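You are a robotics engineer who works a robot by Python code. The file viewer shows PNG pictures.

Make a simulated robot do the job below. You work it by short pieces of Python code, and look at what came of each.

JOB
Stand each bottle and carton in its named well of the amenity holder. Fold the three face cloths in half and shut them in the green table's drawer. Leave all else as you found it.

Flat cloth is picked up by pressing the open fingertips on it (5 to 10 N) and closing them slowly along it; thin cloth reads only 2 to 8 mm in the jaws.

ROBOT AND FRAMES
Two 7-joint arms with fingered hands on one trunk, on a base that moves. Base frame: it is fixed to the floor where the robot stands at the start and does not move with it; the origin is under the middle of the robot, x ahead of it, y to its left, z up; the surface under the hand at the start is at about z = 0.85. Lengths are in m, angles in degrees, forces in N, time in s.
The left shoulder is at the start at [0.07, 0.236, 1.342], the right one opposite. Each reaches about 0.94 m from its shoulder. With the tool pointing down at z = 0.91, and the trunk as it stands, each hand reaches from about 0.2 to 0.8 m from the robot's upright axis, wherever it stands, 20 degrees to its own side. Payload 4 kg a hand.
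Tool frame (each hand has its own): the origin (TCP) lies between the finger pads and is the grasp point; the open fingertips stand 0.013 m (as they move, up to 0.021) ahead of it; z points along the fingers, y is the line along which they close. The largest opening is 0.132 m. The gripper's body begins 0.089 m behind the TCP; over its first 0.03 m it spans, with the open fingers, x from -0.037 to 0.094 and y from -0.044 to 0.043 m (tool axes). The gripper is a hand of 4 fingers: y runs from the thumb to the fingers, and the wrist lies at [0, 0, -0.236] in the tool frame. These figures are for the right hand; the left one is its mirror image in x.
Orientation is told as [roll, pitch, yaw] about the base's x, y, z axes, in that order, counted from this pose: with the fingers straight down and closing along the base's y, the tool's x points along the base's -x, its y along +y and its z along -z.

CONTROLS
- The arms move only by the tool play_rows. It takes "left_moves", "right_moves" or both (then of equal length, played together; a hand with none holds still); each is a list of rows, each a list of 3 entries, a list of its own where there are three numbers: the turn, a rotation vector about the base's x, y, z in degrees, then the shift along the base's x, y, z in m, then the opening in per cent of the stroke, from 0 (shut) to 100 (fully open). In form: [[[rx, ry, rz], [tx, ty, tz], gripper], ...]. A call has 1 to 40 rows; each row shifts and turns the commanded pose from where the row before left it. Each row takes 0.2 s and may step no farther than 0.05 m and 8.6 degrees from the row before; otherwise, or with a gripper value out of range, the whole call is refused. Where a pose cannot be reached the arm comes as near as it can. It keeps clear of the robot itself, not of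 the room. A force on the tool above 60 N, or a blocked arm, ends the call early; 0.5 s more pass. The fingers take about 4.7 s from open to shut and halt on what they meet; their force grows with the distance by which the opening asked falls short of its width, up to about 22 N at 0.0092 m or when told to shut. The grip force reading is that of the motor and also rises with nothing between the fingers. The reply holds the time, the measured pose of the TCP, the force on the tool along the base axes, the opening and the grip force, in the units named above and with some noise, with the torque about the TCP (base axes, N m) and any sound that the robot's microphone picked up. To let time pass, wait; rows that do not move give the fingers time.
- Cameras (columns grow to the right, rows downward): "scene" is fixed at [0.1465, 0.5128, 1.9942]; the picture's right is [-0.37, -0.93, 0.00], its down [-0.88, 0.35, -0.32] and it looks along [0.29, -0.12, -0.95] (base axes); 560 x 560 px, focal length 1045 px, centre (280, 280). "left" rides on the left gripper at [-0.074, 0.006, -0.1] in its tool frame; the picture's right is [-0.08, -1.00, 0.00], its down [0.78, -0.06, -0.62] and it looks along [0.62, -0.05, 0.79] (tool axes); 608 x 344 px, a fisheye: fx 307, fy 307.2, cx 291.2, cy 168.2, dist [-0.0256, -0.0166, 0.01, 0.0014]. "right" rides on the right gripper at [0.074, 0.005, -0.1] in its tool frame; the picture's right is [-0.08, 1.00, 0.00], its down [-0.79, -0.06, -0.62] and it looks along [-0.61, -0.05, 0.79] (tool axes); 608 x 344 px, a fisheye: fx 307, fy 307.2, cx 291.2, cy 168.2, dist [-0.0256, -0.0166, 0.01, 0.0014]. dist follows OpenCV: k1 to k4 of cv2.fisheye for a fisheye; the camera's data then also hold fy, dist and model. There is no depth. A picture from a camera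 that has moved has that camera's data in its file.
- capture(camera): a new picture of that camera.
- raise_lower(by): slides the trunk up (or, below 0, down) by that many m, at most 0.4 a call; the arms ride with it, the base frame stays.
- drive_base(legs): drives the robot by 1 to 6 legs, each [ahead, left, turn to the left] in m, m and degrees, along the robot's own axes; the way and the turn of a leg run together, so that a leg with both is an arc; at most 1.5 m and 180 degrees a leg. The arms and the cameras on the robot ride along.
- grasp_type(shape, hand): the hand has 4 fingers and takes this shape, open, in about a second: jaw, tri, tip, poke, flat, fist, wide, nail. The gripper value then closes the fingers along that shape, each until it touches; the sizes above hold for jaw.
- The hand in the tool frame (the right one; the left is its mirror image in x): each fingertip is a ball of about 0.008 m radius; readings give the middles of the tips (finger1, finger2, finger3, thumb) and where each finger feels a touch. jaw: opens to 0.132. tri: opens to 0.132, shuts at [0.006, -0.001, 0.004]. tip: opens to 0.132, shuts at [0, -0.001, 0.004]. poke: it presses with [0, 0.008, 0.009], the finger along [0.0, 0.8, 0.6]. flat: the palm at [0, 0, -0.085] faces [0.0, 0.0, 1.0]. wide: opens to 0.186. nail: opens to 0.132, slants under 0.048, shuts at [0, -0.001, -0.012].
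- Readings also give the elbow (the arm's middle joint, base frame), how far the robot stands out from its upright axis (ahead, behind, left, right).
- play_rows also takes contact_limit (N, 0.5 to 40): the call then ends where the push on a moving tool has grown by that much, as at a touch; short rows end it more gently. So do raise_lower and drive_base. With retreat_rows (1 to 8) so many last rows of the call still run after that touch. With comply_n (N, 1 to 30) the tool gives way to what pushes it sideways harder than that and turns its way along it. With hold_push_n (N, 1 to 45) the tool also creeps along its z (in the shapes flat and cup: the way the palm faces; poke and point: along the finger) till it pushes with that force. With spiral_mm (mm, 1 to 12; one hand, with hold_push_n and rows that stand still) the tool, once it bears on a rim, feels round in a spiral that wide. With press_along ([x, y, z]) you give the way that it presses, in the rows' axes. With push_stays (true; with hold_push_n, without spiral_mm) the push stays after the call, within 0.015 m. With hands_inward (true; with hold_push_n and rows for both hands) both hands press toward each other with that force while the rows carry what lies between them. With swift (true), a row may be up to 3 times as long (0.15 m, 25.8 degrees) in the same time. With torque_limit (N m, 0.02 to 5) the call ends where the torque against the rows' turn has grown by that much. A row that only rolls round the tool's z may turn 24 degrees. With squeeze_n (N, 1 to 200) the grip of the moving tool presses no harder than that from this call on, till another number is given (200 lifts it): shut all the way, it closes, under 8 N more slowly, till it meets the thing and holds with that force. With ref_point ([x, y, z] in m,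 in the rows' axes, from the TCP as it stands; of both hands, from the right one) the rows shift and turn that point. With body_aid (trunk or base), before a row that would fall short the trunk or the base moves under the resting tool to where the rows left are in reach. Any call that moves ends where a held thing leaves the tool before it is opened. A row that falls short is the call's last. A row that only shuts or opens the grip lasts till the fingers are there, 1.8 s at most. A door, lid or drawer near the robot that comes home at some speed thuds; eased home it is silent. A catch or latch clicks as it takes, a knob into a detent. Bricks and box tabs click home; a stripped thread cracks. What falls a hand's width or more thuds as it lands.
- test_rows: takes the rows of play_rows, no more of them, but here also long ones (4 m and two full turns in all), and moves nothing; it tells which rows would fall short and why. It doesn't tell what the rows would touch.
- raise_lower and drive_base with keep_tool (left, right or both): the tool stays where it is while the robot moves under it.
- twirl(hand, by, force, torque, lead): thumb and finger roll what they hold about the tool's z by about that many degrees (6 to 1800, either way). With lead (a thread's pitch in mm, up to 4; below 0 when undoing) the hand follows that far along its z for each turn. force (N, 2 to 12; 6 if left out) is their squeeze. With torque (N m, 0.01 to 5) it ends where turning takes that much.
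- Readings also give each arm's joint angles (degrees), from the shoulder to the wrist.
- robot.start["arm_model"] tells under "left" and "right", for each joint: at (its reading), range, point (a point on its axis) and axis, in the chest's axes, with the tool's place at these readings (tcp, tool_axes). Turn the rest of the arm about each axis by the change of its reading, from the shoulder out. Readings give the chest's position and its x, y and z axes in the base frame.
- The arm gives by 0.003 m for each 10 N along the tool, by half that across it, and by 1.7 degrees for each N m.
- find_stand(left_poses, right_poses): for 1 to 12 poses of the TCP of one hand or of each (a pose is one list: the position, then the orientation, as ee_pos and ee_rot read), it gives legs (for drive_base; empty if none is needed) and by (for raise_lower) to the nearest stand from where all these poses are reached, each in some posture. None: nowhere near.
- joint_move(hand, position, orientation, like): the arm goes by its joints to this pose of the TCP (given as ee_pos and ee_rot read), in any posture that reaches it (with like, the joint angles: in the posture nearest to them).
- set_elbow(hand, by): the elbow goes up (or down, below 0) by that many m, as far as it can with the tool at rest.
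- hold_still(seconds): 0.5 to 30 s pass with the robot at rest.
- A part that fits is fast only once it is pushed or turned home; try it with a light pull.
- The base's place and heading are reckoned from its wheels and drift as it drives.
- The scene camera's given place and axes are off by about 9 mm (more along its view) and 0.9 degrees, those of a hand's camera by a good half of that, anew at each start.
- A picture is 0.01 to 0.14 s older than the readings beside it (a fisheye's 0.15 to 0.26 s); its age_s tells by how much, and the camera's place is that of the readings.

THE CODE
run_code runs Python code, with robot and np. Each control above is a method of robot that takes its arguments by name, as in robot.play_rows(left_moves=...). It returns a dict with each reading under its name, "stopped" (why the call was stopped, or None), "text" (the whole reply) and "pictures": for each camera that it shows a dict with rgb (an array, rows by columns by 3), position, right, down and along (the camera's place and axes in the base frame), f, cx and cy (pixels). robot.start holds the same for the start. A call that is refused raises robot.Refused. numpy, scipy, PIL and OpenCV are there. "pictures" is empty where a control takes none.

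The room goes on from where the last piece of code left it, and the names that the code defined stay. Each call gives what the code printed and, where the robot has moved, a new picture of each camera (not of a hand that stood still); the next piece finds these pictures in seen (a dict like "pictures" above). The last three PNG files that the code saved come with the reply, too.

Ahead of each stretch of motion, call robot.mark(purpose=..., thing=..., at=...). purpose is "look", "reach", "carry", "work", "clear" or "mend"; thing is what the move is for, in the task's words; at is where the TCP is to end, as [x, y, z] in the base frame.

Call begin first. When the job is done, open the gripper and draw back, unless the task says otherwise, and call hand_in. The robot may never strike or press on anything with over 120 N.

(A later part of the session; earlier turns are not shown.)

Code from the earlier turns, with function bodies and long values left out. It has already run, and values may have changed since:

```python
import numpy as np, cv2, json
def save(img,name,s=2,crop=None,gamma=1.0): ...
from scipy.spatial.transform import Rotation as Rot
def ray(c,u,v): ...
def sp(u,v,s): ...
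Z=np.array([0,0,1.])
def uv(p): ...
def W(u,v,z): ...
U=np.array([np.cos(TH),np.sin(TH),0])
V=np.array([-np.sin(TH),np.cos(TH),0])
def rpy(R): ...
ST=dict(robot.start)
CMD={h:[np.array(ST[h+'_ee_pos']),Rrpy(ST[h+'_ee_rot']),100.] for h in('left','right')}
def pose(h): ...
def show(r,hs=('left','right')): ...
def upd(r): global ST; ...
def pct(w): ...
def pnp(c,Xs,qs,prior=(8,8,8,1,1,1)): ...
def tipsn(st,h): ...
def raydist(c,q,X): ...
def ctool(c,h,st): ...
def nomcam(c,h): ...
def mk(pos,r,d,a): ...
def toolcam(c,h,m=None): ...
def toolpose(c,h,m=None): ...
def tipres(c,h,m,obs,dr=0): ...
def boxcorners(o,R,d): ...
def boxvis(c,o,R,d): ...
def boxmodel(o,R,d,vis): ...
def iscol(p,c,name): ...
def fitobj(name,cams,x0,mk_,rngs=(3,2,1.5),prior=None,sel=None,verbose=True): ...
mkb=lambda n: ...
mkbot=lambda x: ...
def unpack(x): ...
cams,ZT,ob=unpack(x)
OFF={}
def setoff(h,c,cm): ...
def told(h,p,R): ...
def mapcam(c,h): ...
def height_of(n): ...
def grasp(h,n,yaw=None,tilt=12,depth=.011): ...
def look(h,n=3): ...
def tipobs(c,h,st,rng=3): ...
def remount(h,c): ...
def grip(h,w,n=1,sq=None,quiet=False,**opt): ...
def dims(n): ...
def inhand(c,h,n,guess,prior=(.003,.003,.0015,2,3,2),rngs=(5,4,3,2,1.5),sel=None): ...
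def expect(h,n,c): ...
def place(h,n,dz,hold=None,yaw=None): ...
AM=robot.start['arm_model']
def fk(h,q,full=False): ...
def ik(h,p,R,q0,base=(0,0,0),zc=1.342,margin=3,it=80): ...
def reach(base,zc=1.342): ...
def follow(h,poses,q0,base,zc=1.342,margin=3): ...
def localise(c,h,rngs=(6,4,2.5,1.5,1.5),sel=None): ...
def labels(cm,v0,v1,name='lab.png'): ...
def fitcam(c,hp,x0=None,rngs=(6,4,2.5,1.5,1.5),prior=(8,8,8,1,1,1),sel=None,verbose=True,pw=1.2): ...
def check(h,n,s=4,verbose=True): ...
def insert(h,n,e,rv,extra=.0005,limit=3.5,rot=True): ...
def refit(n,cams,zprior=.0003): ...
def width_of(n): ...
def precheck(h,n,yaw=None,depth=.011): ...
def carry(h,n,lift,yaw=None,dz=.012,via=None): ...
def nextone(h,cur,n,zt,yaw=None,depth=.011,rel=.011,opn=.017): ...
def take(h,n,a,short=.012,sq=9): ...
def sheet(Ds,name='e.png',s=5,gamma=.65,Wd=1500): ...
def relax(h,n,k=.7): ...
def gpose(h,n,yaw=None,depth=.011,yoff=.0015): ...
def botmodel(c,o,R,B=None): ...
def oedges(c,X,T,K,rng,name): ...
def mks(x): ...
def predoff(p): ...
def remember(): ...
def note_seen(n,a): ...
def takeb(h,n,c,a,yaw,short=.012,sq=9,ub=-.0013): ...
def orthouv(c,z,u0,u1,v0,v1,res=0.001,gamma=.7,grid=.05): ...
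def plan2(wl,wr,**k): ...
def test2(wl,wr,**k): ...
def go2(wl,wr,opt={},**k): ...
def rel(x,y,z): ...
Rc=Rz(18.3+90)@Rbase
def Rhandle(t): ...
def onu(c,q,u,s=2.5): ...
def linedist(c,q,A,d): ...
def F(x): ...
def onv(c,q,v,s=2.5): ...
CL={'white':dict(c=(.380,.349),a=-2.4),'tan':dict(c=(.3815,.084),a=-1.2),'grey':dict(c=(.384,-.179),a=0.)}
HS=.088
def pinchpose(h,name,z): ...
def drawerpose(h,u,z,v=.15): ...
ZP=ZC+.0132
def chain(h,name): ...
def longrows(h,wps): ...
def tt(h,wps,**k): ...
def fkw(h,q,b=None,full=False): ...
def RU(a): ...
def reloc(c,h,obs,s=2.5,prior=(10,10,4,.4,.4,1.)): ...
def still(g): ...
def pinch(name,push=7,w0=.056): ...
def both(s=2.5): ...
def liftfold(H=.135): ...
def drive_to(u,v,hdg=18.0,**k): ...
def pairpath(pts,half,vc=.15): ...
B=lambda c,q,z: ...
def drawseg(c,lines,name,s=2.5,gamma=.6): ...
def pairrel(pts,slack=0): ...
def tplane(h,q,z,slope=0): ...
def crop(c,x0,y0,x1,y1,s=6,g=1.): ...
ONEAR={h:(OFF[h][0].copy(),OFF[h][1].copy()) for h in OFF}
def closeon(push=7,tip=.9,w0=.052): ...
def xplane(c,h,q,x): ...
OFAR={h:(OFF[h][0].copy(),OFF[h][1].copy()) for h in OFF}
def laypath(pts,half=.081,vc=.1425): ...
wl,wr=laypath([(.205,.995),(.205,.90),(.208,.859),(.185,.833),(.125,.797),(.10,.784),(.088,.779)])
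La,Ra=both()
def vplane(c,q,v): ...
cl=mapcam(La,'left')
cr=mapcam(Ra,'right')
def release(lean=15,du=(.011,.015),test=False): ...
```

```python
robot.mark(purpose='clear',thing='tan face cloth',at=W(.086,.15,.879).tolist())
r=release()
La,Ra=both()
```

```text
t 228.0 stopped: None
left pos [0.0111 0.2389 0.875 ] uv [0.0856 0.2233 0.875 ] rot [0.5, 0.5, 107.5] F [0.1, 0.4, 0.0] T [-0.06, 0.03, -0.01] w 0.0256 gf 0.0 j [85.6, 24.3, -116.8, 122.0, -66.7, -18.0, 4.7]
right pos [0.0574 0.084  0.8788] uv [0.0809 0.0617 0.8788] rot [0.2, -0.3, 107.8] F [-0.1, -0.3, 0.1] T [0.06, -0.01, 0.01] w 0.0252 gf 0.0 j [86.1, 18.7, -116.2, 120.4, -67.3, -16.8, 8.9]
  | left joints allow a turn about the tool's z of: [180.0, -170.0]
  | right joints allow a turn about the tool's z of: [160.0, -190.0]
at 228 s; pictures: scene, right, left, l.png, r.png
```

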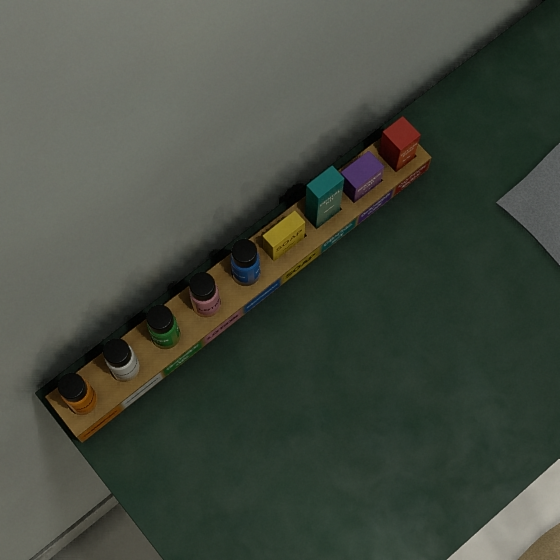

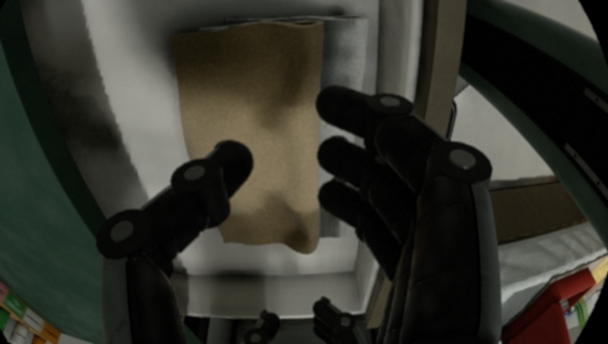

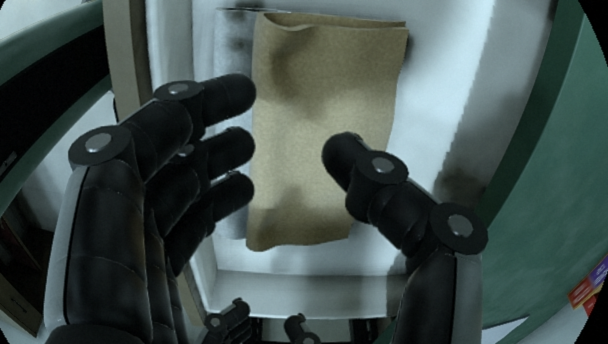

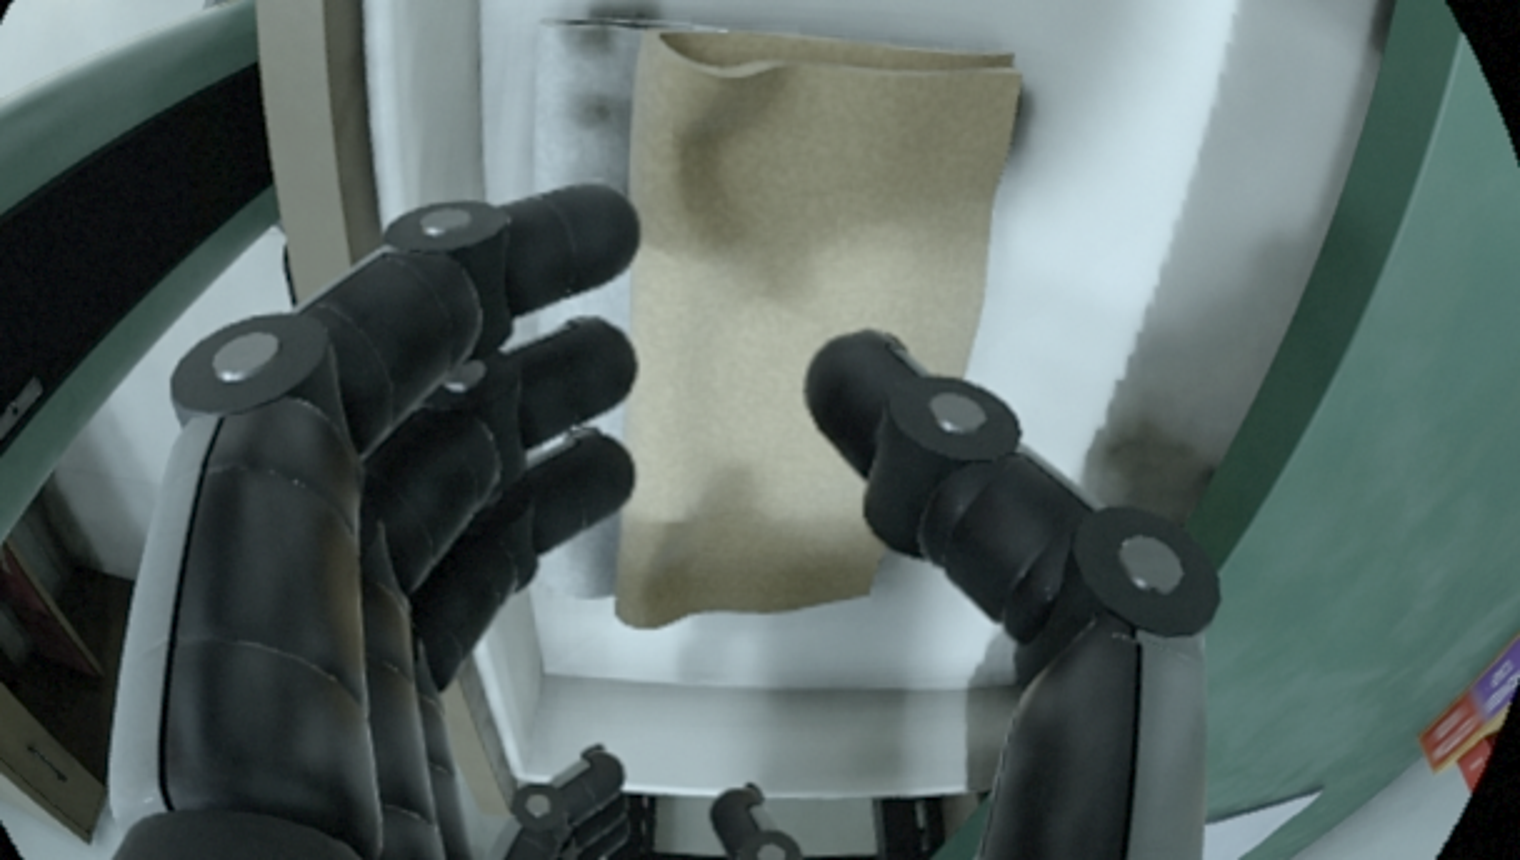

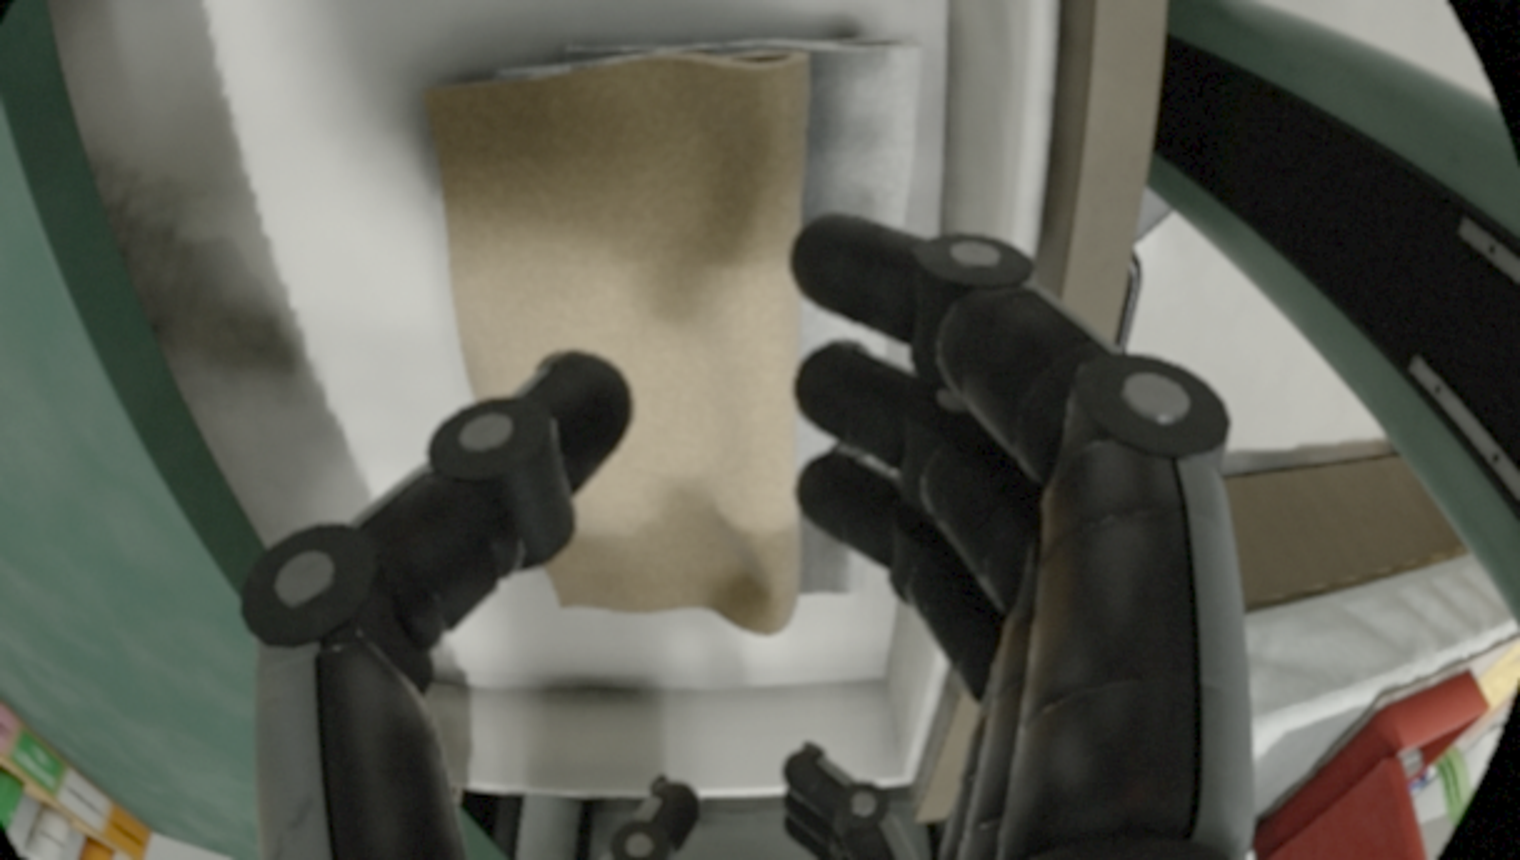

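```python
cl=mapcam(La,'left');cr=mapcam(Ra,'right')
print('tan R',[B(cr,q,z).round(3) for q,z in [((424,91),.752),((808,54),.762)]])
print('white R',[B(cr,q,.745).round(3) for q in [(567,48),(497,72),(920,45)]])
print('tan L',[B(cl,q,z).round(3) for q,z in [((1014,55),.747),((1022,72),.752),((645,32),.757)]])
print('white L',[B(cl,q,.745).round(3) for q in [(542,21)]])
print('wall',[B(cl,q,.741).round(3) for q in [(483,50),(540,672)]],[B(cr,q,.741).round(3) for q in [(947,50),(888,680)]])
print(ST['robot x, y, heading'],ST['stands out'])
CL['grey']={'c':(.383,-.179),'a':0.}
near={h:OFF[h] for h in OFF}
pl=[list(pinchpose('left','grey',z)[0])+list(rpy(Rc)) for z in(ZP,ZP+.135)]
pr=[list(pinchpose('right','grey',z)[0])+list(rpy(Rc)) for z in(ZP,ZP+.135)]
print(robot.find_stand(left_poses=[[float(x) for x in p] for p in pl],right_poses=[[float(x) for x in p] for p in pr])['text'][:600])
```

```text
tan R [array([0.175, 0.033, 0.752]), array([0.059, 0.034, 0.762])]
white R [array([0.129, 0.028, 0.745]), array([0.152, 0.032, 0.745]), array([0.023, 0.034, 0.745])]
tan L [array([0.174, 0.272, 0.747]), array([0.175, 0.268, 0.752]), array([0.063, 0.267, 0.757])]
white L [array([0.031, 0.268, 0.745])]
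wall [array([0.011, 0.258, 0.741]), array([ 0.006, -0.068,  0.741])] [array([0.014, 0.037, 0.741]), array([0.016, 0.369, 0.741])]
[-0.2946, 0.0417, 17.8] [0.48, 0.29, 0.43, 0.39]
legs: [[0.15, -0.15, 0.0]]
by: 0.0
at 228 s; pictures: scene
```

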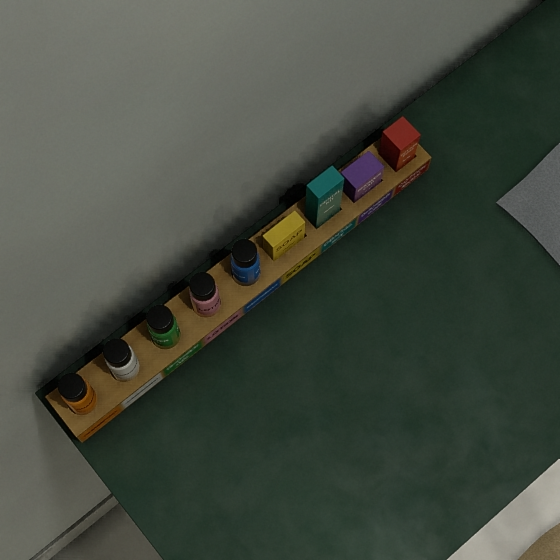

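```python
print(AM['left']['range']);print({k:ST[k] for k in ST if 'chest' in k or 'elbow' in k})
qn={h:np.array(ST[h+'_joints'] if h+'_joints' in ST else [v for k,v in ST.items() if k.startswith(h) and 'joint' in k and 'allow' not in k][0]) for h in OFF}
def chk(bu,bv,hd,zc=1.342):
    b=W(bu,bv,0);base=(b[0],b[1],hd);out=[]
    for h,sg in(('left',1),('right',-1)):
        P=[(W(.39,-.179+sg*.088,z),Rc) for z in(.9,.865,1.0)]
        Q,e=follow(h,[P[0]]*3+P,qn[h],base,zc)
        P2=[(W(u,.15+sg*.085,z),Rc) for u,z in((.205,1.),(.208,.86),(.09,.79))]+[(W(.062,.15+sg*.085,.79),Rot.from_rotvec(V*np.radians(15)).as_matrix()@Rc),(W(.085,.15+sg*.085,.88),Rc)]
        Q2,e2=follow(h,P2,qn[h],base,zc)
        q,e1=ik(h,*P[1],Q[-2],base,zc)
        out.append((h,round(e1,4),q.round(0).tolist(),round(e2,4),Q2[-1].round(0).tolist()))
    return out
for c in [(-.267,-.1,17.8),(-.25,-.1,17.8),(-.25,-.05,17.8),(-.22,-.03,17.8),(-.22,0.,17.8),(-.22,0.05,8),(-.2,0.05,17.8),(-.24,0.1,-2),(-.24,0.05,0)]:
    print(c)
    for o in chk(*c):print('   ',o)
```

```text
[[-66.0, 170.0], [-23.0, 147.0], [-147.0, 147.0], [2.0, 144.0], [-84.0, 84.0], [-115.0, 115.0], [-172.0, 172.0]]
{'left_elbow': [-0.02, 0.499, 1.3], 'right_elbow': [0.1929, -0.1401, 1.303], 'chest position': [-0.2869, 0.0448, 1.3395], 'chest axes': [[0.9535, 0.3014, -0.0034], [-0.3014, 0.9535, -0.0004], [0.0032, 0.0014, 1.0]]}
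(-0.267, -0.1, 17.8)
    ('left', np.float64(0.0002), [79.0, -17.0, -138.0, 19.0, -60.0, 36.0, -38.0], np.float64(0.0), [93.0, 69.0, -127.0, 124.0, -60.0, -17.0, -39.0])
    ('right', np.float64(0.0002), [85.0, 8.0, -124.0, 47.0, -61.0, 19.0, -46.0], np.float64(0.003), [73.0, -17.0, -101.0, 78.0, -81.0, -15.0, 5.0])
(-0.25, -0.1, 17.8)
    ('left', np.float64(0.0001), [82.0, -10.0, -124.0, 34.0, -64.0, 22.0, -38.0], np.float64(0.0), [93.0, 70.0, -128.0, 127.0, -60.0, -19.0, -39.0])
    ('right', np.float64(0.0001), [86.0, 12.0, -122.0, 55.0, -60.0, 15.0, -43.0], np.float64(0.0002), [73.0, -17.0, -102.0, 81.0, -81.0, -15.0, 8.0])
(-0.25, -0.05, 17.8)
    ('left', np.float64(0.0019), [83.0, -20.0, -144.0, 30.0, -51.0, 38.0, -23.0], np.float64(0.0001), [91.0, 61.0, -126.0, 129.0, -61.0, -21.0, -28.0])
    ('right', np.float64(0.0001), [87.0, 18.0, -123.0, 57.0, -59.0, 15.0, -46.0], np.float64(0.0001), [83.0, -12.0, -111.0, 94.0, -71.0, -8.0, 15.0])
(-0.22, -0.03, 17.8)
    ('left', np.float64(0.0001), [80.0, -19.0, -125.0, 30.0, -65.0, 22.0, -33.0], np.float64(0.0), [89.0, 59.0, -127.0, 134.0, -61.0, -25.0, -21.0])
    ('right', np.float64(0.0001), [88.0, 25.0, -122.0, 68.0, -59.0, 10.0, -44.0], np.float64(0.0), [82.0, -10.0, -112.0, 102.0, -71.0, -11.0, 21.0])
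(-0.22, 0.0, 17.8)
    ('left', np.float64(0.0109), [84.0, -20.0, -132.0, 36.0, -57.0, 27.0, -23.0], np.float64(0.0), [88.0, 53.0, -125.0, 134.0, -62.0, -26.0, -14.0])
    ('right', np.float64(0.0001), [88.0, 28.0, -123.0, 68.0, -58.0, 11.0, -47.0], np.float64(0.0), [83.0, -5.0, -112.0, 107.0, -71.0, -13.0, 21.0])
(-0.22, 0.05, 8)
    ('left', np.float64(0.0001), [80.0, -17.0, -125.0, 28.0, -65.0, 23.0, -27.0], np.float64(0.0001), [85.0, 54.0, -126.0, 139.0, -63.0, -31.0, -1.0])
    ('right', np.float64(0.0001), [86.0, 13.0, -125.0, 51.0, -59.0, 19.0, -57.0], np.float64(0.0), [83.0, -6.0, -113.0, 108.0, -70.0, -13.0, 13.0])
(-0.2, 0.05, 17.8)
    ('left', np.float64(0.0265), [78.0, -20.0, -109.0, 33.0, -68.0, 6.0, -33.0], np.float64(0.0001), [85.0, 41.0, -123.0, 136.0, -65.0, -28.0, 0.0])
    ('right', np.float64(0.0), [90.0, 35.0, -124.0, 73.0, -57.0, 9.0, -50.0], np.float64(0.0001), [83.0, 1.0, -114.0, 117.0, -71.0, -17.0, 24.0])
(-0.24, 0.1, -2)
    ('left', np.float64(0.0001), [80.0, -12.0, -127.0, 24.0, -64.0, 26.0, -24.0], np.float64(0.0001), [85.0, 54.0, -127.0, 140.0, -63.0, -32.0, 9.0])
    ('right', np.float64(0.0204), [82.0, -6.0, -144.0, 25.0, -50.0, 41.0, -58.0], np.float64(0.0001), [85.0, -7.0, -114.0, 104.0, -69.0, -10.0, 0.0])
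(-0.24, 0.05, 0)
    ('left', np.float64(0.0), [83.0, -1.0, -119.0, 42.0, -64.0, 16.0, -23.0], np.float64(0.0001), [87.0, 65.0, -130.0, 141.0, -61.0, -32.0, -4.0])
    ('right', np.float64(0.0065), [80.0, -10.0, -144.0, 20.0, -54.0, 42.0, -59.0], np.float64(0.0002), [84.0, -13.0, -113.0, 99.0, -70.0, -9.0, 4.0])
at 228 s; pictures: none, as the robot has not moved
```

```python
for c in [(-.24,-.08,17.8),(-.235,-.07,17.8),(-.24,-.04,13)]:
    print(c)
    for o in chk(*c):print('   ',o)
save(np.hstack([orthouv(cl,0.,-.8,.5,-1.3,.5,.0025,gamma=.55,grid=.2),orthouv(cr,0.,-.8,.5,-1.3,.5,.0025,gamma=.55,grid=.2)]),'o.png',1)
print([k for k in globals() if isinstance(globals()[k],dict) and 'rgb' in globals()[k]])
```

```text
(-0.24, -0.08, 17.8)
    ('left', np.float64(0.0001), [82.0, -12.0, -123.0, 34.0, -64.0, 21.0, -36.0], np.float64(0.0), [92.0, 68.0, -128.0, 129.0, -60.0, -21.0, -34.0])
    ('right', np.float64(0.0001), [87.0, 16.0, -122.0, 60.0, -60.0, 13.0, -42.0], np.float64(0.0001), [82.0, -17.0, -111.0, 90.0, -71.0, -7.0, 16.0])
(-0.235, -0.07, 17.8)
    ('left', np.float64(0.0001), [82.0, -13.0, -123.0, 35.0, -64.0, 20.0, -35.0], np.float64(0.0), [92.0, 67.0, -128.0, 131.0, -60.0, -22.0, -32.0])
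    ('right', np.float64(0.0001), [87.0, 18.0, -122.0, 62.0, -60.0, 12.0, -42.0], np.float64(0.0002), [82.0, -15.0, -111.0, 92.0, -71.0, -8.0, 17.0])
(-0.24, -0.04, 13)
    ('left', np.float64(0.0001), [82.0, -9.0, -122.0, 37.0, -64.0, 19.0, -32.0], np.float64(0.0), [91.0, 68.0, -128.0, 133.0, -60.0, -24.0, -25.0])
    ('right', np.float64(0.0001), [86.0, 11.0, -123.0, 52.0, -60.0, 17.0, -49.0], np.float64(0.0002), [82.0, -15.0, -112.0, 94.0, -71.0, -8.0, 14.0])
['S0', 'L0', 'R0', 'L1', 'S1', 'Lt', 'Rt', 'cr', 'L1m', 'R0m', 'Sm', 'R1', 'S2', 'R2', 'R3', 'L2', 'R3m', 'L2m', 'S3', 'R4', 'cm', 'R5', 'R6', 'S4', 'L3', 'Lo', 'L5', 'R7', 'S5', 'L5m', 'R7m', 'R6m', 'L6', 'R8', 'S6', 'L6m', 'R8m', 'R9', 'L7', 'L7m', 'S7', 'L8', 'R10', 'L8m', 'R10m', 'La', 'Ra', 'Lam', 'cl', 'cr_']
at 228 s; pictures: o.png
```

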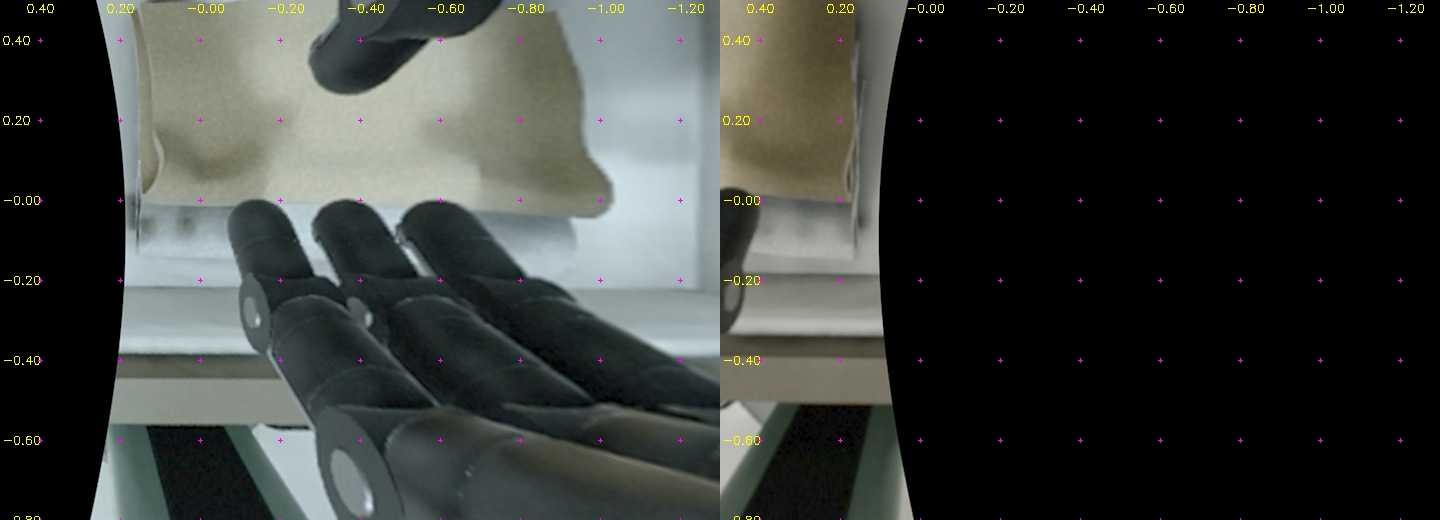

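```python
ims=[]
for k in ['L0','R0','L1','R1','L2','R2','L3','R4','L5','R6','L6','R8','L7','R9','L8','R10']:
    c=globals()[k];im=orthouv(c,0.,-.9,.3,-.9,.3,.003,gamma=.55,grid=.2).copy()
    cv2.circle(im,(int((.3+.075)/.003),int((.3+.238)/.003)),int(.31/.003),(0,255,0),1)
    cv2.putText(im,k,(330,390),0,.8,(255,0,0),2);ims.append(im[:400,:400])
save(np.vstack([np.hstack(ims[i:i+4]) for i in range(0,16,4)]),'o.png',1)
```

```text
at 228 s; pictures: o.png
```

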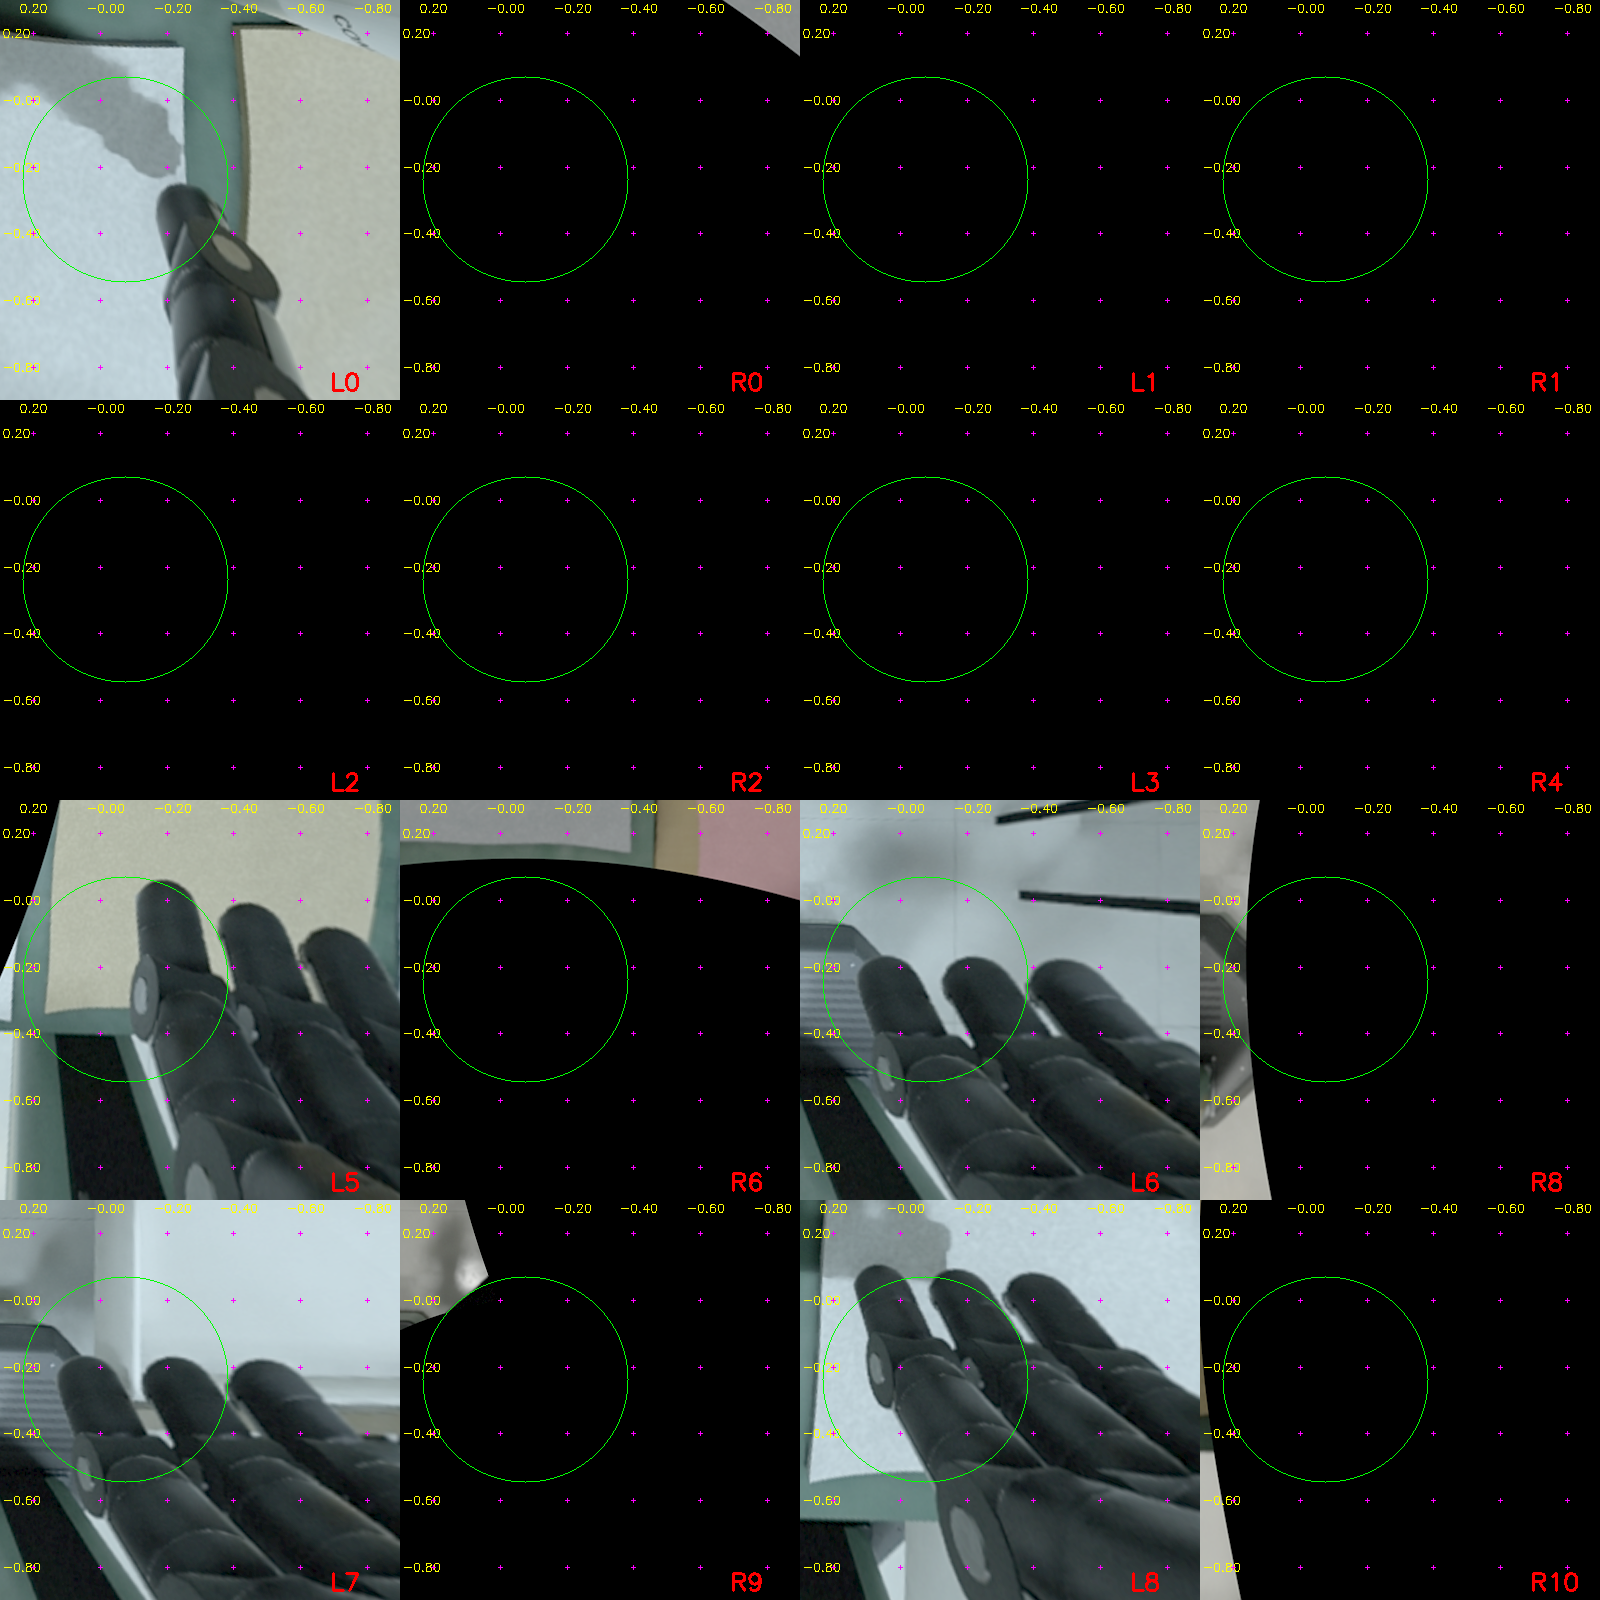

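```python
robot.mark(purpose='reach',thing='grey face cloth',at=W(.386,-.179,ZP).tolist())
r=drive_to(-.238,-.075,17.8)
for h in CMD: CMD[h][0],CMD[h][1]=pose(h)
La,Ra=both()
for h in OFF: OFF[h]=(OFAR[h][0].copy(),OFAR[h][1].copy())
CL['grey']={'c':(.384,-.179),'a':0.}
wps={}
for h,sg in(('left',1),('right',-1)):
    wps[h]=[told(h,W(.19,-.10+sg*HS,.91),Rc)+(pct(.04),),told(h,W(.31,-.16+sg*HS,.92),Rc)+(pct(.052),),told(h,*pinchpose(h,'grey',ZP+.035))+(pct(.052),)]
print(test2(wps['left'],wps['right'],step=.03,blend=.04))
```

```text
t 230.1 stopped: None
left pos [0.105  0.043  0.8751] uv [0.1132 0.0079 0.8751] rot [0.5, 0.4, 107.2] F [-0.2, 0.6, 0.3] T [-0.1, -0.03, 0.0] w 0.0256 gf 0.1 j [85.6, 24.3, -116.8, 122.0, -66.7, -18.0, 4.8]
right pos [ 0.151  -0.1123  0.8782] uv [ 0.1081 -0.154   0.8782] rot [0.3, -0.3, 107.5] F [0.0, -0.1, 0.3] T [0.01, 0.0, -0.01] w 0.0252 gf 0.1 j [86.1, 18.7, -116.2, 120.3, -67.3, -16.7, 8.8]
base uv [-0.2404 -0.0816  0.    ] 17.2 [0.48, 0.29, 0.43, 0.4]
11 every row is in reach
True
at 230 s; pictures: scene, right, left, l.png, r.png
```

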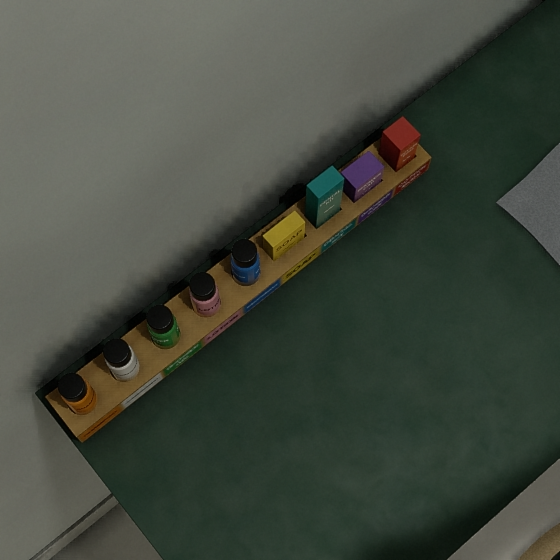

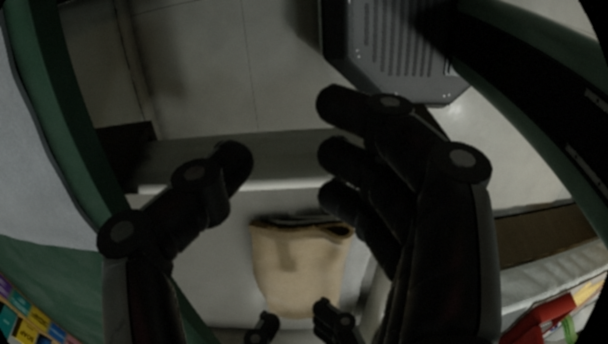

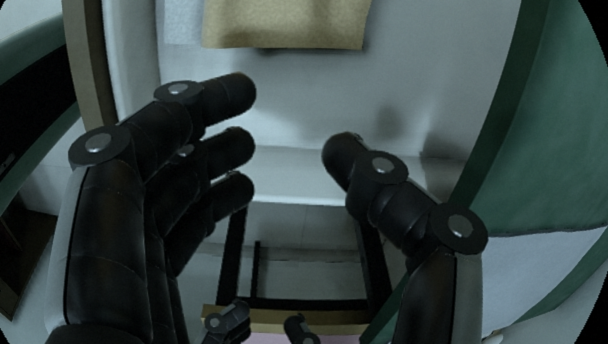

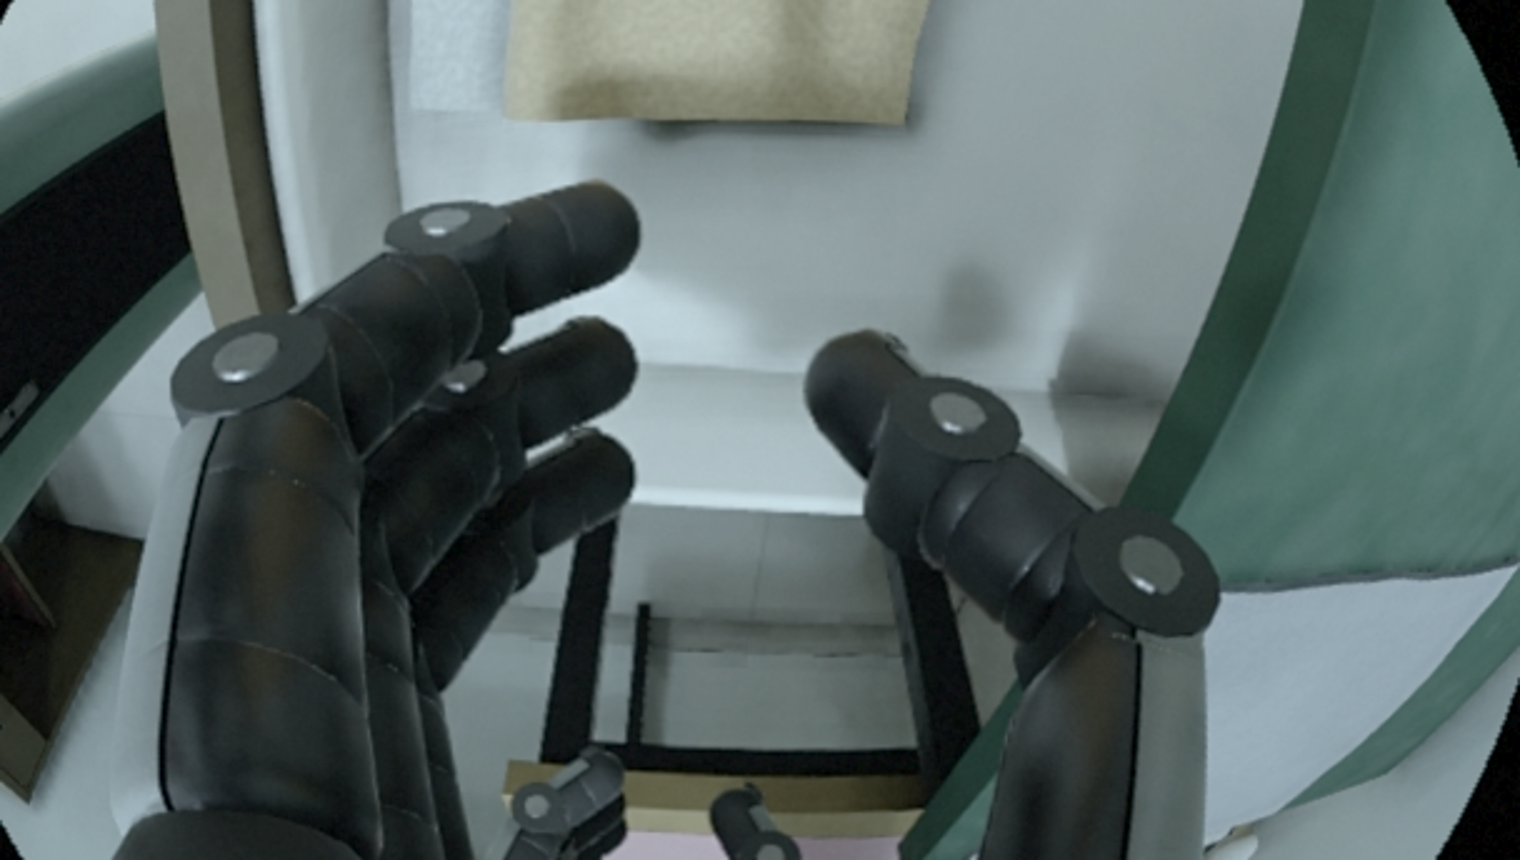

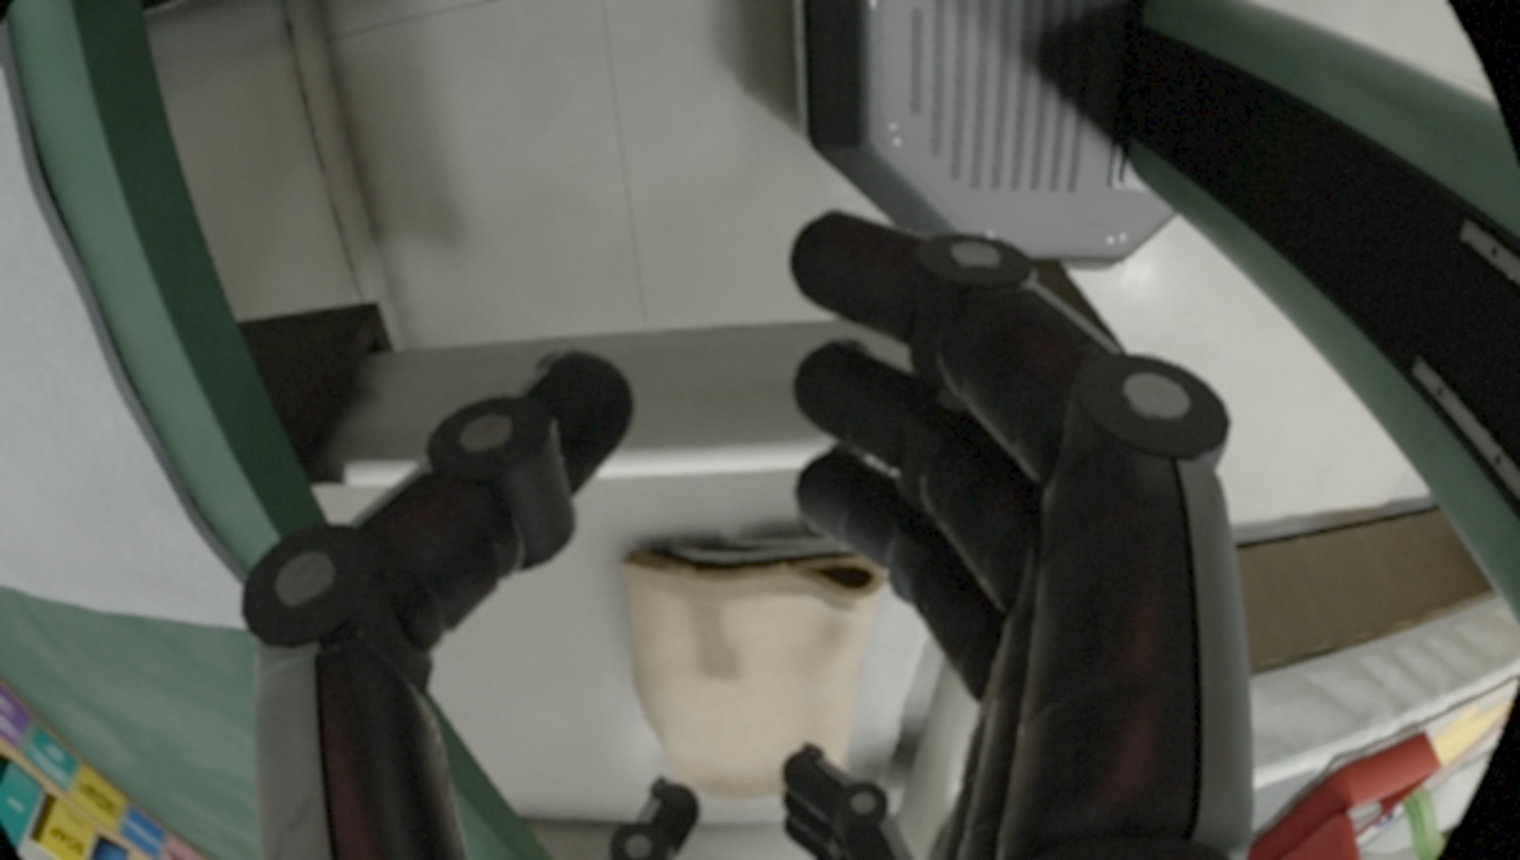

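```python
for h in OFF: OFF[h]=(ONEAR[h][0].copy(),ONEAR[h][1].copy())
cl=mapcam(La,'left');cr=mapcam(Ra,'right')
print('tan',[B(cl,q,z).round(4) for q,z in [((905,124),.752),((505,118),.762),((410,107),.745)]])
print('wall',[B(cl,q,.741).round(4) for q in [(390,60),(700,367),(1000,388)]],'edge',[B(cl,q,ZT).round(4) for q in [(1340,130),(1210,455)]],[B(cr,q,ZT).round(4) for q in [(105,150),(240,470)]])
for h in OFF: OFF[h]=(OFAR[h][0].copy(),OFAR[h][1].copy())
go2(wps['left'],wps['right'],step=.03,blend=.04)
La,Ra=both()
```

```text
tan [array([0.1688, 0.0295, 0.752 ]), array([0.051 , 0.0267, 0.762 ]), array([0.0142, 0.0267, 0.745 ])]
wall [array([0.0064, 0.0424, 0.741 ]), array([ 0.1126, -0.0713,  0.741 ]), array([ 0.2304, -0.072 ,  0.741 ])] edge [array([0.237 , 0.0759, 0.8535]), array([ 0.2376, -0.0108,  0.8535])] [array([ 0.2363, -0.2092,  0.8535]), array([ 0.2368, -0.1212,  0.8535])]
t 233.5 stopped: None
left pos [0.392  0.021  0.9016] uv [ 0.3788 -0.1031  0.9016] rot [0.5, 0.4, 107.3] F [0.2, 0.6, 0.2] T [-0.1, 0.04, 0.0] w 0.0508 gf 0.1 j [87.9, -5.5, -117.0, 50.6, -67.1, 15.3, -30.3]
right pos [ 0.443  -0.1366  0.9017] uv [ 0.3777 -0.2688  0.9017] rot [0.2, -0.4, 107.6] F [0.0, 0.0, 0.1] T [0.0, -0.01, 0.0] w 0.0508 gf 0.0 j [91.6, 21.3, -118.3, 71.1, -63.7, 10.2, -38.5]
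  | left joints allow a turn about the tool's z of: [160.0, -220.0]
  | right joints allow a turn about the tool's z of: [220.0, -150.0]
at 233 s; pictures: scene, right, left, l.png, r.png
```

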